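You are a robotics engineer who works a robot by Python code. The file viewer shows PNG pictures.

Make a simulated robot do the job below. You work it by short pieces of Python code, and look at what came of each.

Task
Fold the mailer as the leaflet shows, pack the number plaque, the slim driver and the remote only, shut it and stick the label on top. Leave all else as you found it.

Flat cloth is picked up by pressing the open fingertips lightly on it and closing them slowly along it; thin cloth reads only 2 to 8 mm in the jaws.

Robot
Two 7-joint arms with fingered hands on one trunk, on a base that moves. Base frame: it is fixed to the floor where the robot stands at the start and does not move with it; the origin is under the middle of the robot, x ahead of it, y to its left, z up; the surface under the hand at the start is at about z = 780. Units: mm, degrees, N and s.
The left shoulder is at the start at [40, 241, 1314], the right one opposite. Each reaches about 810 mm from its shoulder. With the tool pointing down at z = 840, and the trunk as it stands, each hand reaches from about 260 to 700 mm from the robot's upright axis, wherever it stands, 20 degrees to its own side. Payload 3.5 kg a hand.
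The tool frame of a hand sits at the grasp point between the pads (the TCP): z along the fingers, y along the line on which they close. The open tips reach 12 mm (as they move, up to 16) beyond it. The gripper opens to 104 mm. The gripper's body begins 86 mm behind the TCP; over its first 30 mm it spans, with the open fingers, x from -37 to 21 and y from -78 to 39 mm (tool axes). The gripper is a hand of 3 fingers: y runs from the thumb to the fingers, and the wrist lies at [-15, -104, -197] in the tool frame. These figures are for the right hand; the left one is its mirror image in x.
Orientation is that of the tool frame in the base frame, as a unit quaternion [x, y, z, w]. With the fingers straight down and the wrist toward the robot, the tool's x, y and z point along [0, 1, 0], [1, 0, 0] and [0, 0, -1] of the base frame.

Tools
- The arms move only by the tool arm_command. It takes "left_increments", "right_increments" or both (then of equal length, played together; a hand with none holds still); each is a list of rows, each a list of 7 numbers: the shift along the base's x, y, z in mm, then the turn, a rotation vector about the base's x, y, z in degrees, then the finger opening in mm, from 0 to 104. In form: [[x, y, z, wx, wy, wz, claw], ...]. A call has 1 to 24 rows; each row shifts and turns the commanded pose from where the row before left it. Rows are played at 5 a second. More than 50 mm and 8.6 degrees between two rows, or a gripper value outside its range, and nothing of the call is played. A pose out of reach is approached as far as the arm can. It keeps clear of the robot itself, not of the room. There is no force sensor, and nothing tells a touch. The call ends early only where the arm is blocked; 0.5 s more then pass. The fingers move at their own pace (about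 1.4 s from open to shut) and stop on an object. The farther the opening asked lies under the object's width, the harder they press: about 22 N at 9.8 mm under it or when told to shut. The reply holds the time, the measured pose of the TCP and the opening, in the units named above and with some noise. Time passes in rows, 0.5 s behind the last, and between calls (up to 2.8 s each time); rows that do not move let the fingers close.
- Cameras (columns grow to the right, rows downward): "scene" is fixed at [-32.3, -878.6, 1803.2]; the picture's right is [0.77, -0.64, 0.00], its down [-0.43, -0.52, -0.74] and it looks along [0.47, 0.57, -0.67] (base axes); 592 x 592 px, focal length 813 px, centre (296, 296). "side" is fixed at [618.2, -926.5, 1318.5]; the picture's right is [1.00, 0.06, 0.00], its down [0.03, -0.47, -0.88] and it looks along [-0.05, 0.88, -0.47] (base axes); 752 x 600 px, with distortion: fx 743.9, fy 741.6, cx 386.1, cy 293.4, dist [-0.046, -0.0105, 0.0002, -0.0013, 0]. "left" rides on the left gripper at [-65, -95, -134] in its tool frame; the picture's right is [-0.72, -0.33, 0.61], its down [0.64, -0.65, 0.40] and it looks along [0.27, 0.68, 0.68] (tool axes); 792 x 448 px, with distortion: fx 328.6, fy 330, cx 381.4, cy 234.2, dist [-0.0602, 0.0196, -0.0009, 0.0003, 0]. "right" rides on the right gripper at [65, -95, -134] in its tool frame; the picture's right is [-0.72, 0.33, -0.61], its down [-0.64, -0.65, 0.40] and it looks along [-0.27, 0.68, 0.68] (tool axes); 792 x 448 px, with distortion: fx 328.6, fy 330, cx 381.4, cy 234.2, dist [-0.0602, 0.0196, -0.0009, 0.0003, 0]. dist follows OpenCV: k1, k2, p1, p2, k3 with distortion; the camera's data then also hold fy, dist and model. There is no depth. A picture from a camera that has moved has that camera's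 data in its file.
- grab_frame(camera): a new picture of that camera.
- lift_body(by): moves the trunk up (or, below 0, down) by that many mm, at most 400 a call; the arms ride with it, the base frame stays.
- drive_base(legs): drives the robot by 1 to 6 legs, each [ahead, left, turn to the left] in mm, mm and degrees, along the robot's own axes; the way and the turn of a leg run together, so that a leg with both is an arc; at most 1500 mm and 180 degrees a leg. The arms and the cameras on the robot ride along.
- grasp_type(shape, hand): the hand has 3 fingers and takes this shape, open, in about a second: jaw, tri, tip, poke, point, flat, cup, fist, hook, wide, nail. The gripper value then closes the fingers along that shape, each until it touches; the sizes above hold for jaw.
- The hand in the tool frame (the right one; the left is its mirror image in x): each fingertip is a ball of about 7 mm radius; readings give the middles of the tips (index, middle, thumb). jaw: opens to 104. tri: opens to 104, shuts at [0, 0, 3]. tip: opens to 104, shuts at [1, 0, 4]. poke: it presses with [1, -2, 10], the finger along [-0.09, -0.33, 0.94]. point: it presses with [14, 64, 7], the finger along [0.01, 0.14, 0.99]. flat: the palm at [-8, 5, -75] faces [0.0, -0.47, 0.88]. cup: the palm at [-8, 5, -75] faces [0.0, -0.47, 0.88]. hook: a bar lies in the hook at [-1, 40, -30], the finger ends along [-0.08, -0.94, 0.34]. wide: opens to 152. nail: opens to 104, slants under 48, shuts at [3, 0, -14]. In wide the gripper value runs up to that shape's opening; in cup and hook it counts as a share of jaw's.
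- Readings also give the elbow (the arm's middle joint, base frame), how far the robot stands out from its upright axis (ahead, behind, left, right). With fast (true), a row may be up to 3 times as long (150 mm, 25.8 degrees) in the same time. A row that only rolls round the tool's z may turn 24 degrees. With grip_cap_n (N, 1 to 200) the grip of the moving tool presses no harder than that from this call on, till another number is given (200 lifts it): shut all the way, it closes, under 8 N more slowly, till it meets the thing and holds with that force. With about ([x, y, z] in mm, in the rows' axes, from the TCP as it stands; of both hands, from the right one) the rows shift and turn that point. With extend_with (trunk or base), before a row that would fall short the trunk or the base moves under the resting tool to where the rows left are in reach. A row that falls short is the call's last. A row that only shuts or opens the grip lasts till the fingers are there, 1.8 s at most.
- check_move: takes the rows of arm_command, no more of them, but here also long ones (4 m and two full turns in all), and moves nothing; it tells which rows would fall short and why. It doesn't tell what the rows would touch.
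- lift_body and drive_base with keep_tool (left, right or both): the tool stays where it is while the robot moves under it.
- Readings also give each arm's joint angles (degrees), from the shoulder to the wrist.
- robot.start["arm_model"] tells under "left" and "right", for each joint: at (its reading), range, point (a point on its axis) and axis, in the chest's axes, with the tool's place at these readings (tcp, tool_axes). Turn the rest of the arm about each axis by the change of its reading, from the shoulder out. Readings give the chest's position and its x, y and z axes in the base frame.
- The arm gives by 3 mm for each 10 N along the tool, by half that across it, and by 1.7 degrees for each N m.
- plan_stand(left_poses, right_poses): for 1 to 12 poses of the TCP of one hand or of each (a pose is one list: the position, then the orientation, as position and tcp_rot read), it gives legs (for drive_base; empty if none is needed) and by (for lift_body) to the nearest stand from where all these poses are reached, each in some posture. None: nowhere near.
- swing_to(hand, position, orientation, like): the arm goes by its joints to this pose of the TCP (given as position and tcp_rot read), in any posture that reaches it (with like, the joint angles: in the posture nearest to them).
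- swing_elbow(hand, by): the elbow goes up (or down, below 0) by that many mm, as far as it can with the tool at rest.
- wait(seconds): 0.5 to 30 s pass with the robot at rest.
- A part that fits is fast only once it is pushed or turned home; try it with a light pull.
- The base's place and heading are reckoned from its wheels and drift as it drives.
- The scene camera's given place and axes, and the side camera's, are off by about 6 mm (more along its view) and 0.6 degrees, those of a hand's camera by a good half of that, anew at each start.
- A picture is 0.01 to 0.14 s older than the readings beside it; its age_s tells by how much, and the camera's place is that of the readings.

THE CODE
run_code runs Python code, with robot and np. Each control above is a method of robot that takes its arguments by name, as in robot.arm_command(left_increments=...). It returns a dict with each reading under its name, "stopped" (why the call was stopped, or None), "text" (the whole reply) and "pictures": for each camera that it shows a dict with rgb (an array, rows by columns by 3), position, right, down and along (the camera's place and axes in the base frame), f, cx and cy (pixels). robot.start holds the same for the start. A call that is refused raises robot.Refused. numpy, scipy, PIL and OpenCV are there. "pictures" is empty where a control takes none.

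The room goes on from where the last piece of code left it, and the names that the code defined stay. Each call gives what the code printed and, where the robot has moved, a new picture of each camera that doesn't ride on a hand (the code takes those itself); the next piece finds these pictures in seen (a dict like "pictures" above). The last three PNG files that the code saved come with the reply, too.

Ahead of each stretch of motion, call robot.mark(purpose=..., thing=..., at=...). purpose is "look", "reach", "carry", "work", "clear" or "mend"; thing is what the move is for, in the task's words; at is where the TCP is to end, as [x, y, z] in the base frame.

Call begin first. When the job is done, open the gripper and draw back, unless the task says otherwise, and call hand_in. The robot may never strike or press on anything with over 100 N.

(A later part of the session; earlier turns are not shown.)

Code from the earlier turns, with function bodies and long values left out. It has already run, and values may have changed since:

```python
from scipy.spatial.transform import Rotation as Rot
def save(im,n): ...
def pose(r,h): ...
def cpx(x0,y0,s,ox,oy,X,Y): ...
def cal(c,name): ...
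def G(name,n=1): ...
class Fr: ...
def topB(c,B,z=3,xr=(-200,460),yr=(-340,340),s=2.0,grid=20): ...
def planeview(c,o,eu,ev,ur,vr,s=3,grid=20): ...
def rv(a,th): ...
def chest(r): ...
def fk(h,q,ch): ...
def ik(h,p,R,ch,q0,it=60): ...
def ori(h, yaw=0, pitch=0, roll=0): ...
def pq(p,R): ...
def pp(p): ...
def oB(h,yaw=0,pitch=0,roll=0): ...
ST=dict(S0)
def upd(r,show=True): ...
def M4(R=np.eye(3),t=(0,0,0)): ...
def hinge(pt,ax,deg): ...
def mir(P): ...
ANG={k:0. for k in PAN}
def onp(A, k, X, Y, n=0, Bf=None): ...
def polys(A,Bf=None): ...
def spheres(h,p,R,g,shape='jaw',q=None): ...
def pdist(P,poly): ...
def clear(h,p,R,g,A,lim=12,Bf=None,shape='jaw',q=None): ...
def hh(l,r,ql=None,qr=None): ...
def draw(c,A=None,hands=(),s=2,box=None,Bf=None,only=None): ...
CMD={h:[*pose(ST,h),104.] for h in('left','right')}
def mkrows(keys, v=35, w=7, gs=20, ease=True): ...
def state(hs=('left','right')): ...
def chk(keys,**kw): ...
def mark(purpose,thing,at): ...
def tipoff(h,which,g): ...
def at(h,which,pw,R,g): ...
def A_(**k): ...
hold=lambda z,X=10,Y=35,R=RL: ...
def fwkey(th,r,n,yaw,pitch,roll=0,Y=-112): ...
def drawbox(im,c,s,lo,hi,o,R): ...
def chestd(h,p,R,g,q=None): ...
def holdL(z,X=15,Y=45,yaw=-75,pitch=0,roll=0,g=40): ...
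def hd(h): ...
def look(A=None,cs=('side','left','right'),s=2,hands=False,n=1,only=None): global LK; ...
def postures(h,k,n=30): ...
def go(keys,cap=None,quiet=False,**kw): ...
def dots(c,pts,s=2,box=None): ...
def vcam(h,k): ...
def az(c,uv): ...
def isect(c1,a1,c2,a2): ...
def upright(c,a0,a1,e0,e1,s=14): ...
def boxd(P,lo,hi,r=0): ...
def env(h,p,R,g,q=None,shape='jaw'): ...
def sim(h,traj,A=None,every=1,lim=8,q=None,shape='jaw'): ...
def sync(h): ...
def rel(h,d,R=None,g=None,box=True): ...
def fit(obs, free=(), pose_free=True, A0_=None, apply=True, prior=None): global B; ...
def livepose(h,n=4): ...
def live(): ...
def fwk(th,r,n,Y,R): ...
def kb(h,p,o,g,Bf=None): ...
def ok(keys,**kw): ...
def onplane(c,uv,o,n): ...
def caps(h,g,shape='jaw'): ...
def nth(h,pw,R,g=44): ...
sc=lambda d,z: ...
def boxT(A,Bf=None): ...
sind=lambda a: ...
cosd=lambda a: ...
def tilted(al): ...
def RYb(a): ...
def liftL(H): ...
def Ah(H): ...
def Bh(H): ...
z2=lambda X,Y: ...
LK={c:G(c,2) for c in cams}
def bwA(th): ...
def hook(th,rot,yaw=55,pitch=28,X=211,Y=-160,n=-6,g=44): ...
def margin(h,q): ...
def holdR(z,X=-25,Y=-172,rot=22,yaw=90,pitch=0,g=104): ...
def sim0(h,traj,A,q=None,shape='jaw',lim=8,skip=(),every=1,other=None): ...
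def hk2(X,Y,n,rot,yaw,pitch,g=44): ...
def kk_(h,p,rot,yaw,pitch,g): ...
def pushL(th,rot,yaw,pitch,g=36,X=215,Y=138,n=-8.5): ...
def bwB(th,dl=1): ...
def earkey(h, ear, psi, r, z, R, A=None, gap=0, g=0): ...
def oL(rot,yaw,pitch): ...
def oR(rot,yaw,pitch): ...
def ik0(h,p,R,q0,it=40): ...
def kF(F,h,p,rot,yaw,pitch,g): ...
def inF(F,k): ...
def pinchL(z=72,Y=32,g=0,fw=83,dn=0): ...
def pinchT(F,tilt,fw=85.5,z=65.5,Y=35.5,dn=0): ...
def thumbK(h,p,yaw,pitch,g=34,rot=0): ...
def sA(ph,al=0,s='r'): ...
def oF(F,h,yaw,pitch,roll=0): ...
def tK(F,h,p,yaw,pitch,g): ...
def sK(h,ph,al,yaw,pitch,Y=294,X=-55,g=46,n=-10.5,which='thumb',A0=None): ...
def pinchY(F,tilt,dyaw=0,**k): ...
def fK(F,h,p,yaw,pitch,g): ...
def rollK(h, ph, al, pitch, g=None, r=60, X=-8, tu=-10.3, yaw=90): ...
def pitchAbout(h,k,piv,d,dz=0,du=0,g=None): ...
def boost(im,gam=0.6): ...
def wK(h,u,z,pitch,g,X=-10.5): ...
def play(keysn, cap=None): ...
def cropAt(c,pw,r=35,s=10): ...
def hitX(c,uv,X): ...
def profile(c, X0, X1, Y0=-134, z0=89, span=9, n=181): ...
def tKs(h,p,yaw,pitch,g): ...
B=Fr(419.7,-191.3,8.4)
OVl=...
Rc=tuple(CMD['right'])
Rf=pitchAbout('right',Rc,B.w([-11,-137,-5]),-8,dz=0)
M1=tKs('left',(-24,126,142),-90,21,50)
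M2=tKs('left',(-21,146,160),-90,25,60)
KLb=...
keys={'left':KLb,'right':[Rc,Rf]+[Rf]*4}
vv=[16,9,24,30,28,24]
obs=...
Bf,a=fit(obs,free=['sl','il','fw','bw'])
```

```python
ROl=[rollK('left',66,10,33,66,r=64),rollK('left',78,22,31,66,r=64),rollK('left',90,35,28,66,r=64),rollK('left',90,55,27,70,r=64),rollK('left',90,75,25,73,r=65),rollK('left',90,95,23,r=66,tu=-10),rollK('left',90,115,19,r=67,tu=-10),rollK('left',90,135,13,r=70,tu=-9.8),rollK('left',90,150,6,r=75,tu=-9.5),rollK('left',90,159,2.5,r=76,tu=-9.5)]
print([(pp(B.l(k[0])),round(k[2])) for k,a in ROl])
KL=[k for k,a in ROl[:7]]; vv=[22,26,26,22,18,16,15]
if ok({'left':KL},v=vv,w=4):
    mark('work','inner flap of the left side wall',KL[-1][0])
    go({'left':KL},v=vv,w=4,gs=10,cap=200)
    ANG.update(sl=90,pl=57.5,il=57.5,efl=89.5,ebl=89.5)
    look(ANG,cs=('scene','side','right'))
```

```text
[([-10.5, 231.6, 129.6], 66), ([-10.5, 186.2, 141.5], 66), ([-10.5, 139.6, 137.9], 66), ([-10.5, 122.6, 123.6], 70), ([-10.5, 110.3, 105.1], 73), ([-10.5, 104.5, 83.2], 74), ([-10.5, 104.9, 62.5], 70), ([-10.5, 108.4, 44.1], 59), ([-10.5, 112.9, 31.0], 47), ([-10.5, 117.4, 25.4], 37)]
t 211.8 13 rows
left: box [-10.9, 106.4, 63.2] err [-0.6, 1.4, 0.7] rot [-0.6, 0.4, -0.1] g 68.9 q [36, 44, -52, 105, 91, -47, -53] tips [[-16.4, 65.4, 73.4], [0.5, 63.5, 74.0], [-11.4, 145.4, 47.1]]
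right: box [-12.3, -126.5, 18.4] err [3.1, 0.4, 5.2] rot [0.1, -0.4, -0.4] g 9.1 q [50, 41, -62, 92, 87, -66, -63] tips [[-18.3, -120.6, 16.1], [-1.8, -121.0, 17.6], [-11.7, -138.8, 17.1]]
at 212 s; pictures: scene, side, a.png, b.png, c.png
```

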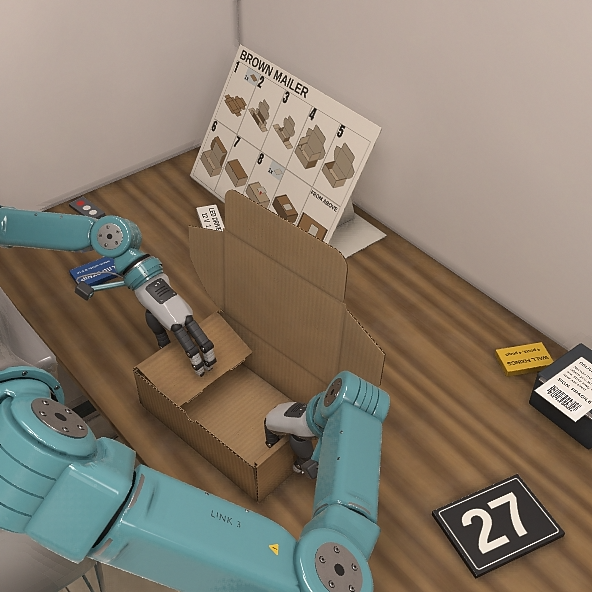

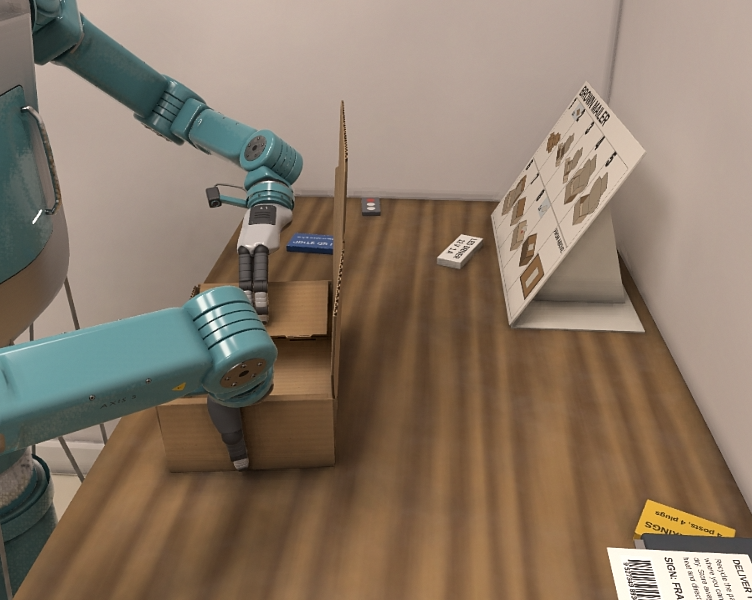

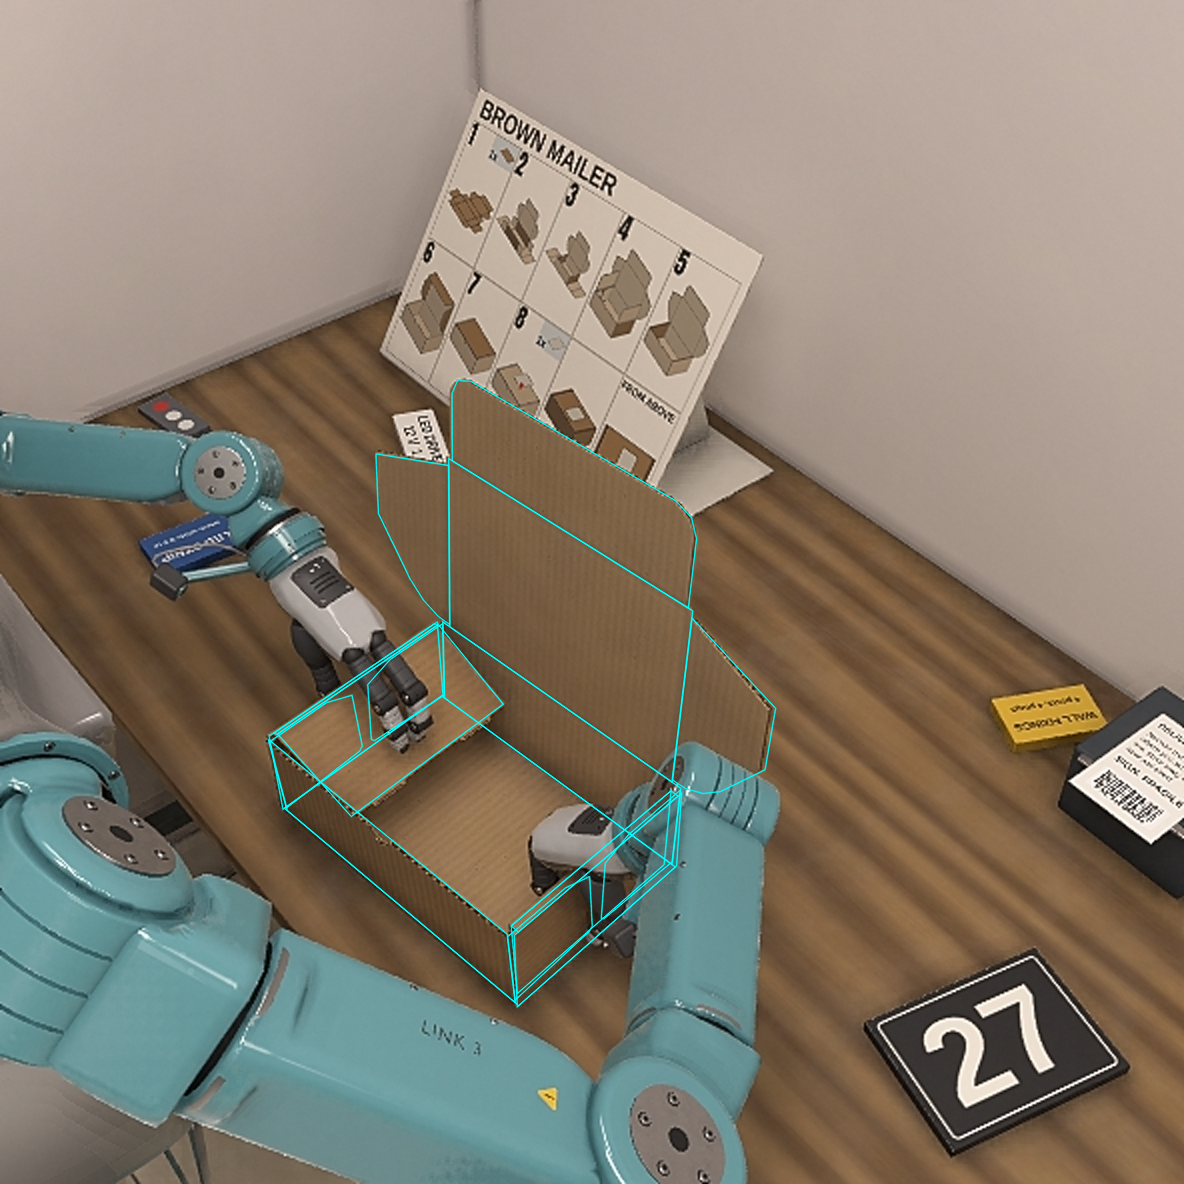

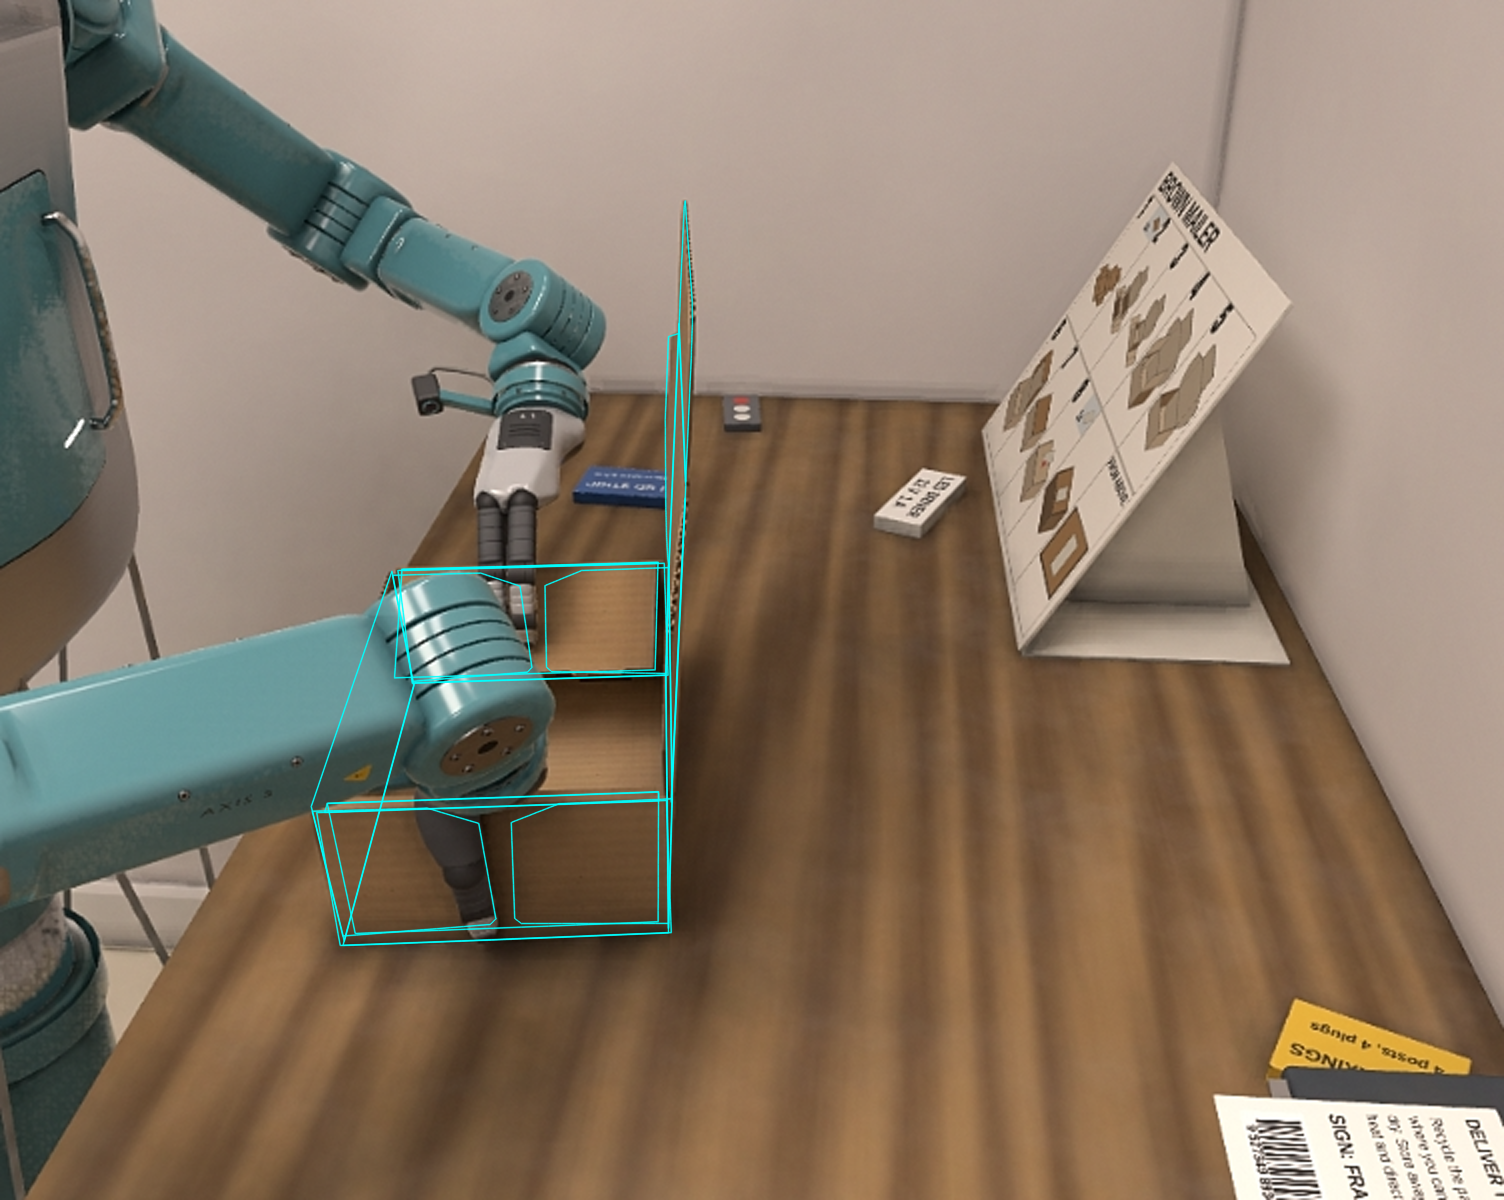

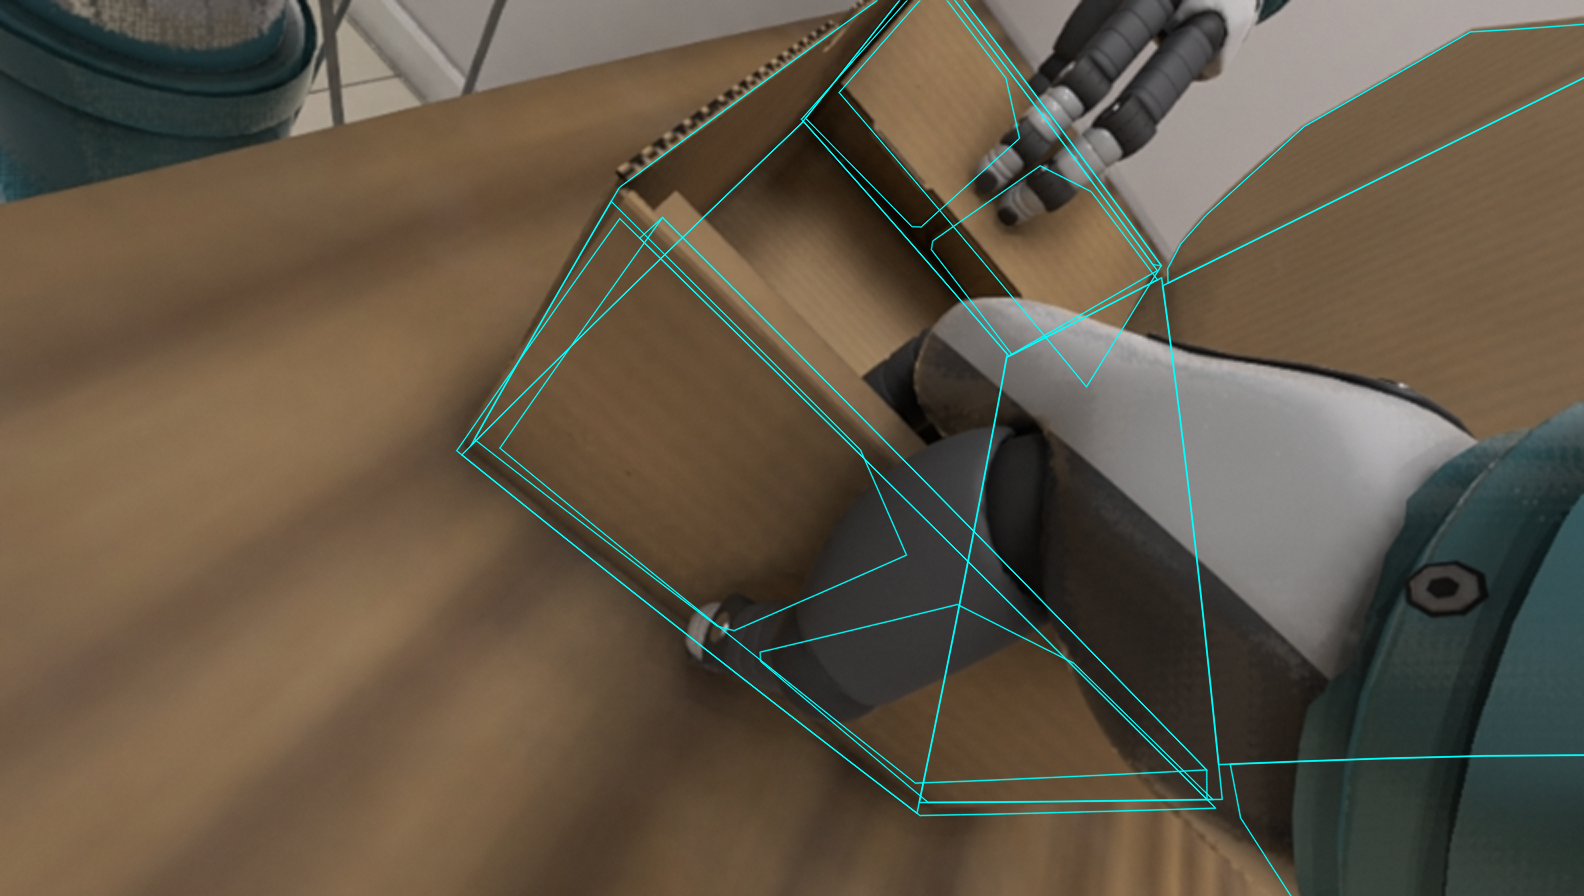

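```python
def gop(keys,tail,cap=None,**kw):
    # spline keys followed by linear pieces, in one call
    rows,traj=mkrows(keys,**kw); args={}; last={}
    for h in rows:
        cur=traj[h][-1]; rr=list(rows[h])
        for k,n in tail[h]:
            dp=(k[0]-cur[0])/n; dr=np.degrees(Rot.from_matrix(k[1]@cur[1].T).as_rotvec())/n
            rr+=[np.r_[dp,dr,k[2]] for i in range(n)]; cur=k
        assert len(rr)<=24,len(rr)
        args[h+'_increments']=np.round(rr,3).tolist(); last[h]=list(cur)
    if cap: args['grip_cap_n']=cap
    r=upd(robot.arm_command(**args))
    for h in last: CMD[h]=last[h] if not r.get('stopped') else [*pose(ST,h),last[h][2]]
    print('t',ST['t'],len(rr),'rows'); state()
k3=wK('left',6.0,24.5,2,0)
k4=pitchAbout('left',k3,B.w([-11,135.5,21]),11,dz=0.3,du=-2.5)
print(pp(B.l(k4[0])),np.degrees(Rot.from_matrix(k4[1]@oB('left',-90,13).T).magnitude()))
mark('work','tabs of the left inner flap',k4[0])
gop({'left':[k for k,a in ROl[7:]]},{'left':[(k3,3),(k4,3)]},v=[12,9,6],w=3.5,gs=9)
ANG.update(pl=86,il=94,efl=90,ebl=90)
look(ANG,cs=('scene','left','right'))
```

```text
[-10.5, 131.3, 26.2] 1.6987384342932841e-15
t 214.7 12 rows
left: box [-10.6, 131.0, 26.4] err [-0.0, -0.3, 0.2] rot [-0.4, 0.3, 0.1] g 28.8 q [36, 44, -55, 102, 87, -48, -53] tips [[-17.5, 106.7, 28.0], [0.9, 106.1, 29.2], [-11.4, 144.7, 22.9]]
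right: box [-12.8, -124.0, 18.5] err [2.3, 2.8, 5.3] rot [0.4, -0.2, -0.2] g 9.1 q [50, 41, -62, 92, 87, -65, -63] tips [[-21.4, -118.4, 15.9], [-2.3, -118.5, 17.7], [-12.2, -136.3, 17.1]]
at 215 s; pictures: scene, side, a.png, b.png, c.png
```

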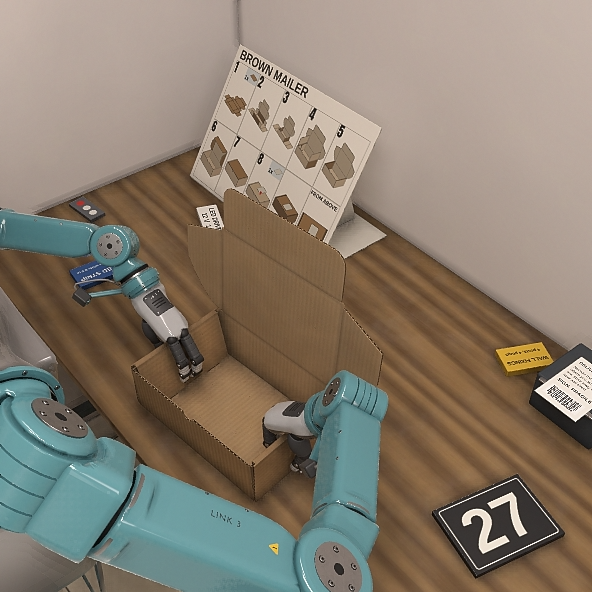

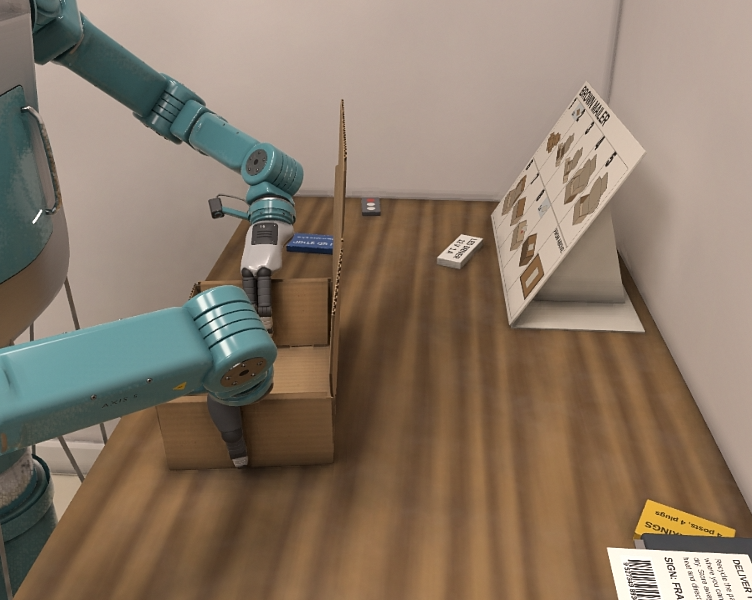

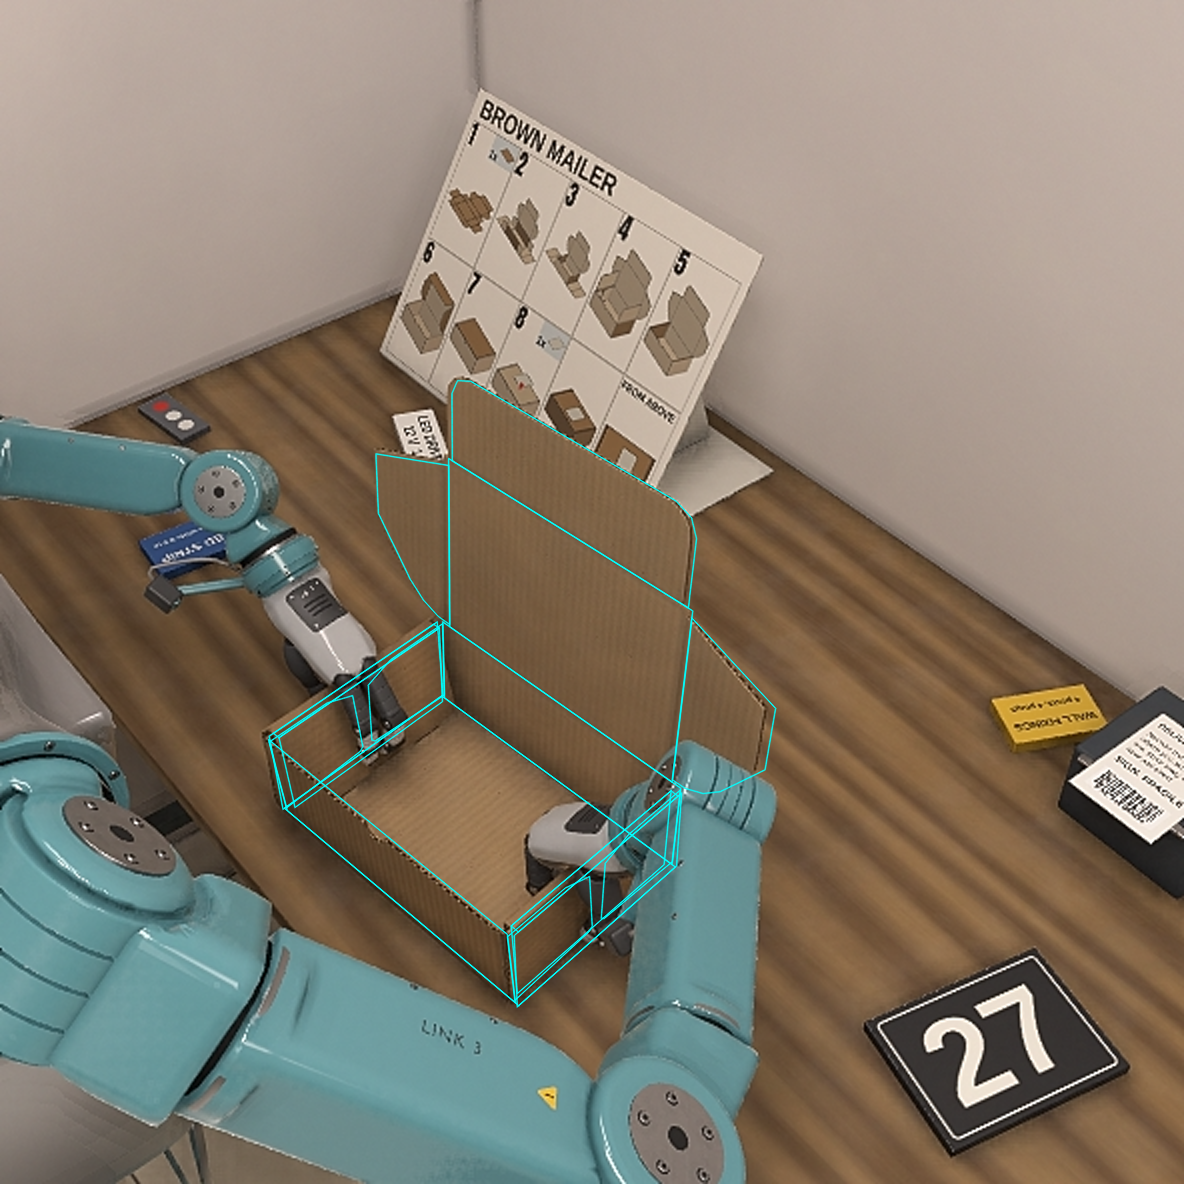

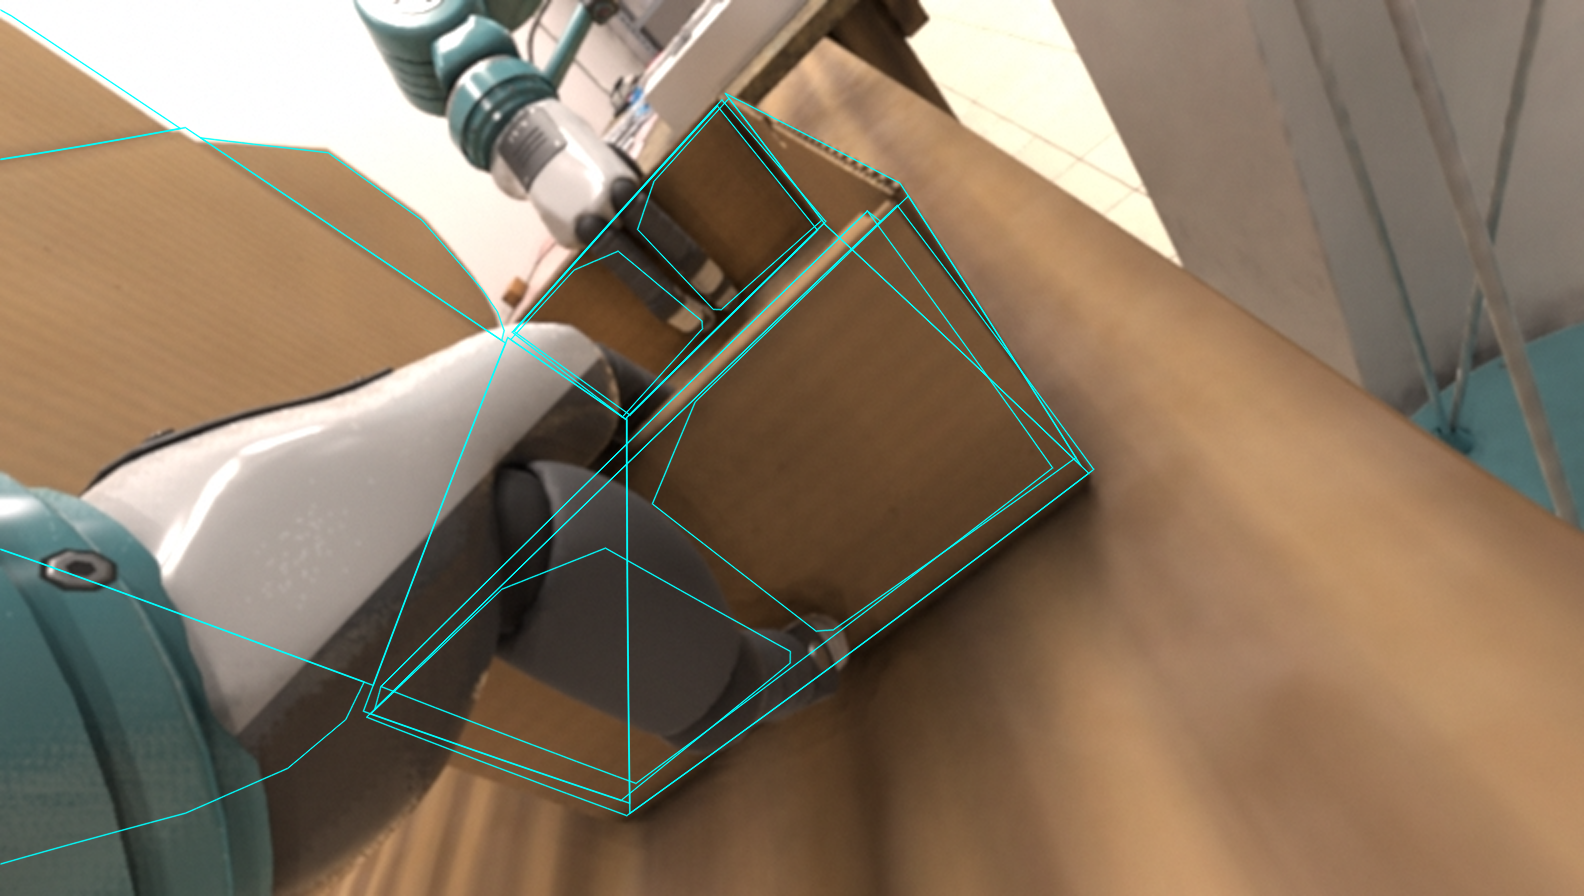

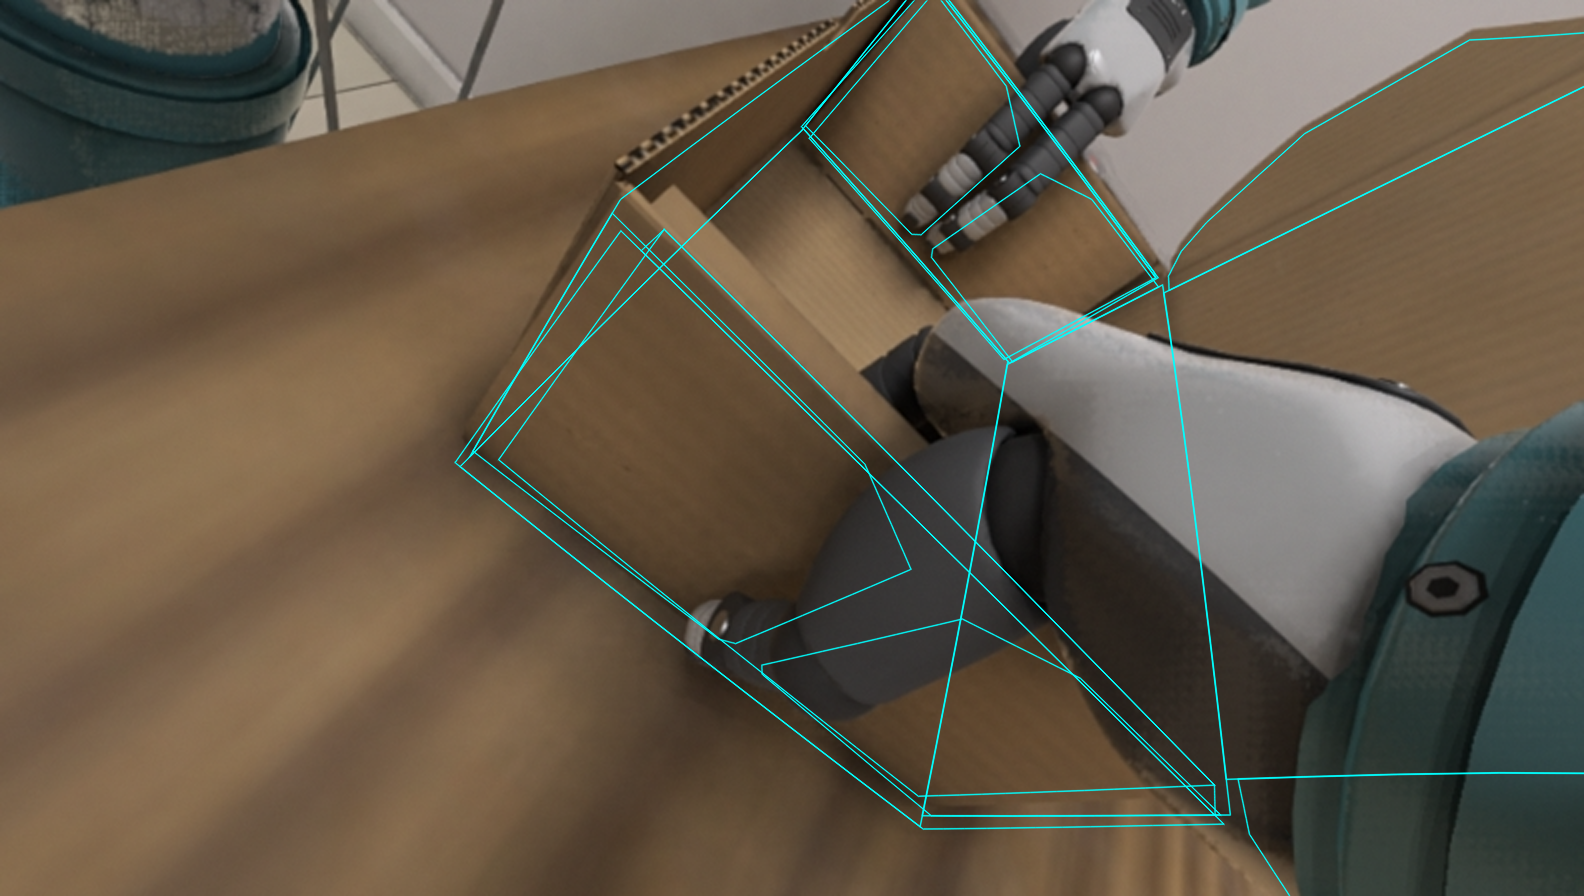

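```python
B=Fr(*(B.o[:2]+(B.R@np.array([0,2.2,0]))[:2]),B.yaw)
k0=(CMD['left'][0]+B.R@np.array([0,-4,0.]),CMD['left'][1],34)
k2=wK('left',10.5,23.0,2,33); k3=wK('left',6.0,23.0,2,0)
k4=pitchAbout('left',k3,B.w([-11,135.5,20]),11,dz=0.0,du=-2.5)
print(pp(B.l(k0[0])),pp(B.l(k4[0])))
mark('work','tabs of the left inner flap',k4[0])
play({'left':[(k0,1),(k2,3),(k3,3),(k4,3)]})
look(ANG,cs=('scene','left','right'))
```

```text
[-10.5, 125.1, 26.2] [-10.5, 131.2, 24.4]
t 217.2
left: box [-11.0, 132.7, 23.9] err [-0.7, 1.4, -0.5] rot [-0.5, 0.3, 0.3] g 22.8 q [37, 46, -56, 102, 88, -47, -54] tips [[-17.7, 115.7, 25.1], [0.7, 114.4, 25.3], [-11.8, 139.6, 22.4]]
right: box [-14.2, -126.2, 17.6] err [0.9, 2.6, 4.4] rot [0.4, -0.4, -0.1] g 10.2 q [50, 41, -62, 92, 87, -65, -63] tips [[-18.6, -120.7, 14.9], [-2.5, -118.7, 16.8], [-13.3, -138.4, 16.4]]
at 217 s; pictures: scene, side, a.png, b.png, c.png
```

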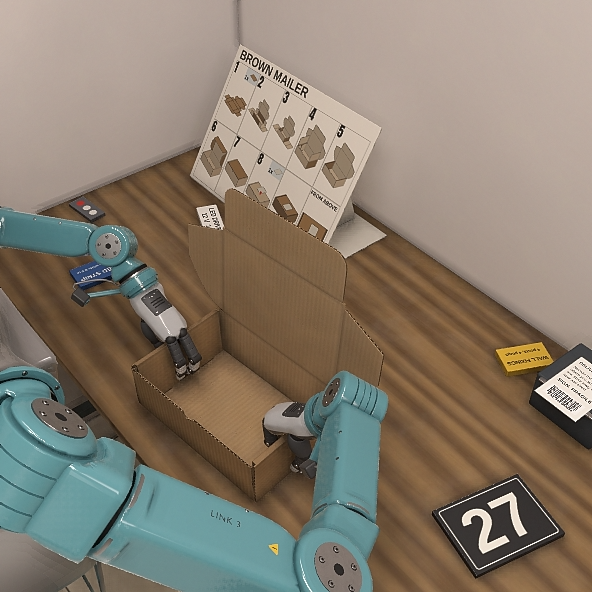

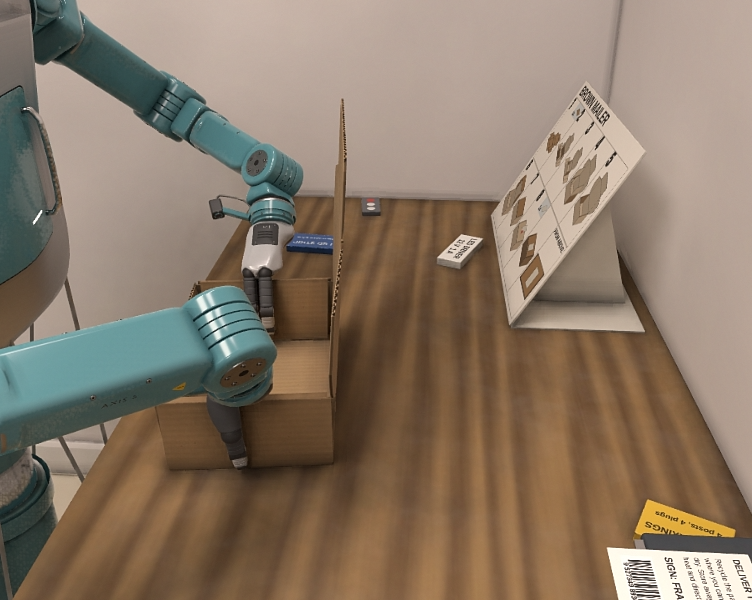

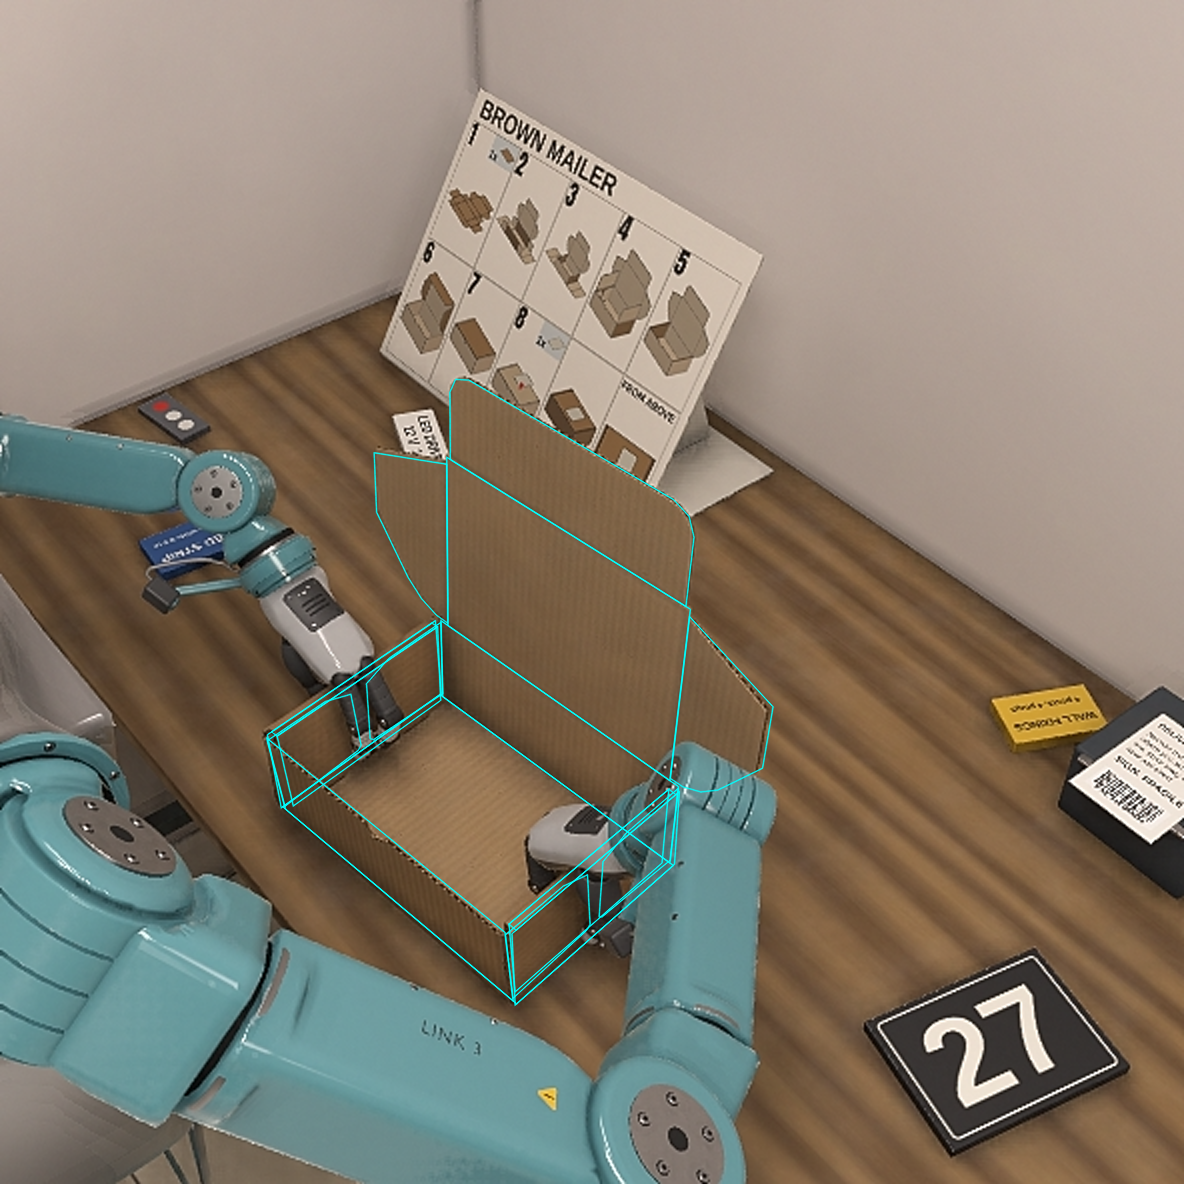

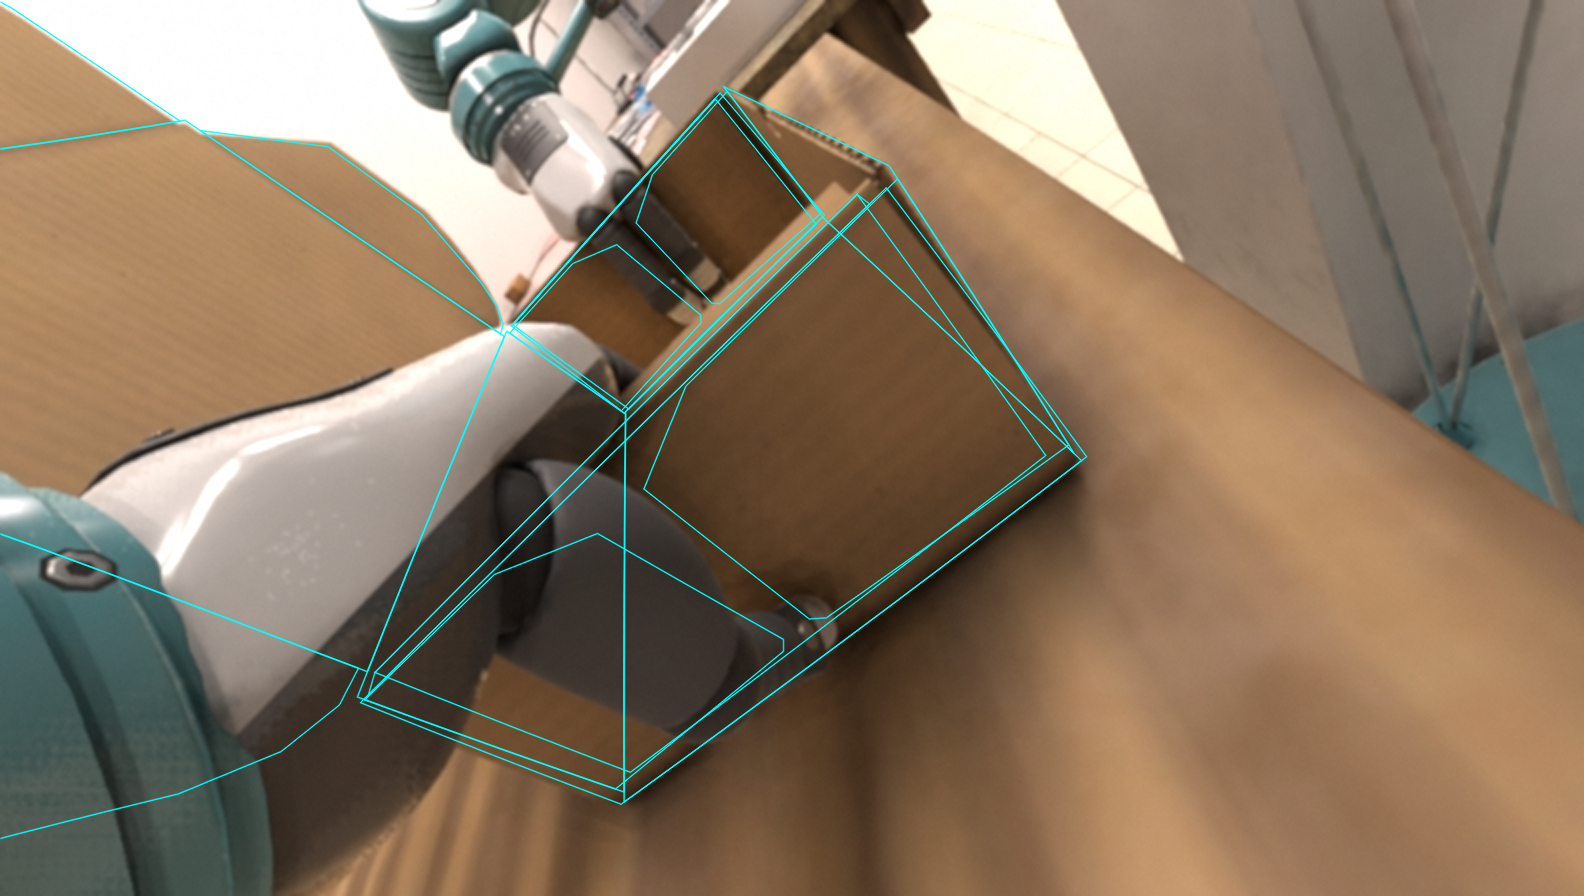

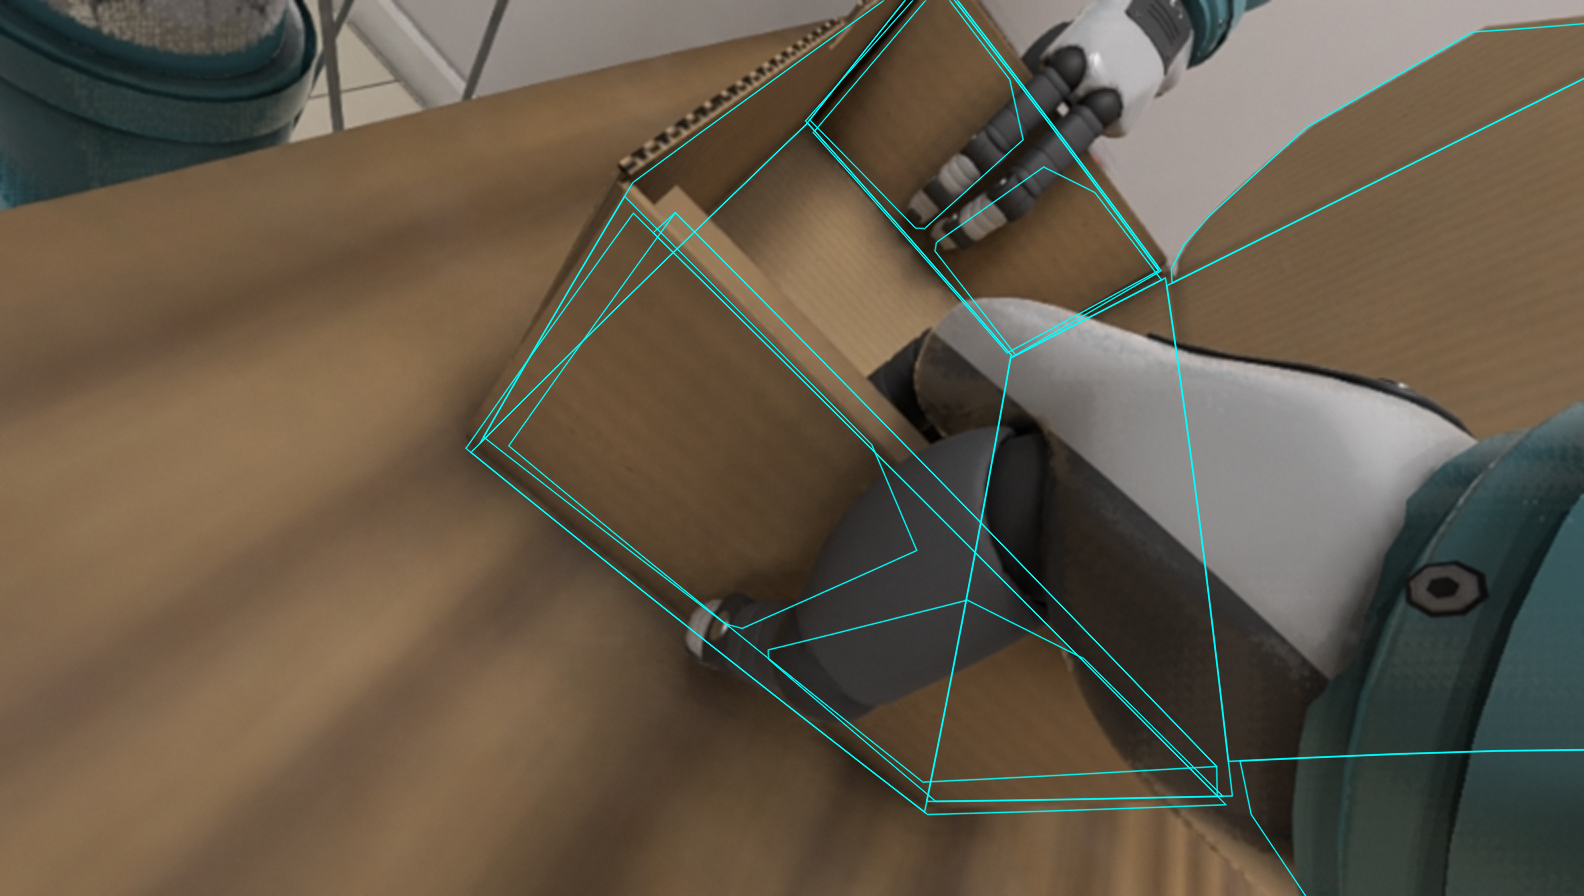

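```python
k0=(CMD['left'][0]+B.R@np.array([0,-3,0.]),CMD['left'][1],27)
k2=wK('left',7.0,23.5,0.5,24); k3=wK('left',4.0,23.5,0.5,0)
k4=pitchAbout('left',k3,B.w([-11,135.5,20]),10,dz=0.0,du=-0.5)
print(pp(B.l(k0[0])),pp(B.l(k4[0])))
mark('work','tabs of the left inner flap',k4[0])
play({'left':[(k0,1),(k2,3),(k3,2),(k4,3)]})
look(ANG,cs=('scene','left','right'))
```

```text
[-10.5, 128.2, 24.4] [-10.5, 131.2, 24.4]
t 219.6
left: box [-10.7, 132.7, 24.2] err [-0.4, 1.4, -0.2] rot [-0.5, 0.3, 0.1] g 12.7 q [38, 45, -58, 103, 84, -48, -49] tips [[-17.2, 121.2, 23.5], [0.2, 120.9, 24.7], [-10.8, 139.3, 22.8]]
right: box [-13.4, -126.7, 17.5] err [1.8, 2.3, 4.3] rot [0.2, -0.4, -0.2] g 9.9 q [50, 41, -62, 92, 87, -65, -63] tips [[-18.9, -120.5, 16.9], [-1.8, -121.1, 16.6], [-12.4, -140.5, 16.0]]
at 220 s; pictures: scene, side, a.png, b.png, c.png
```

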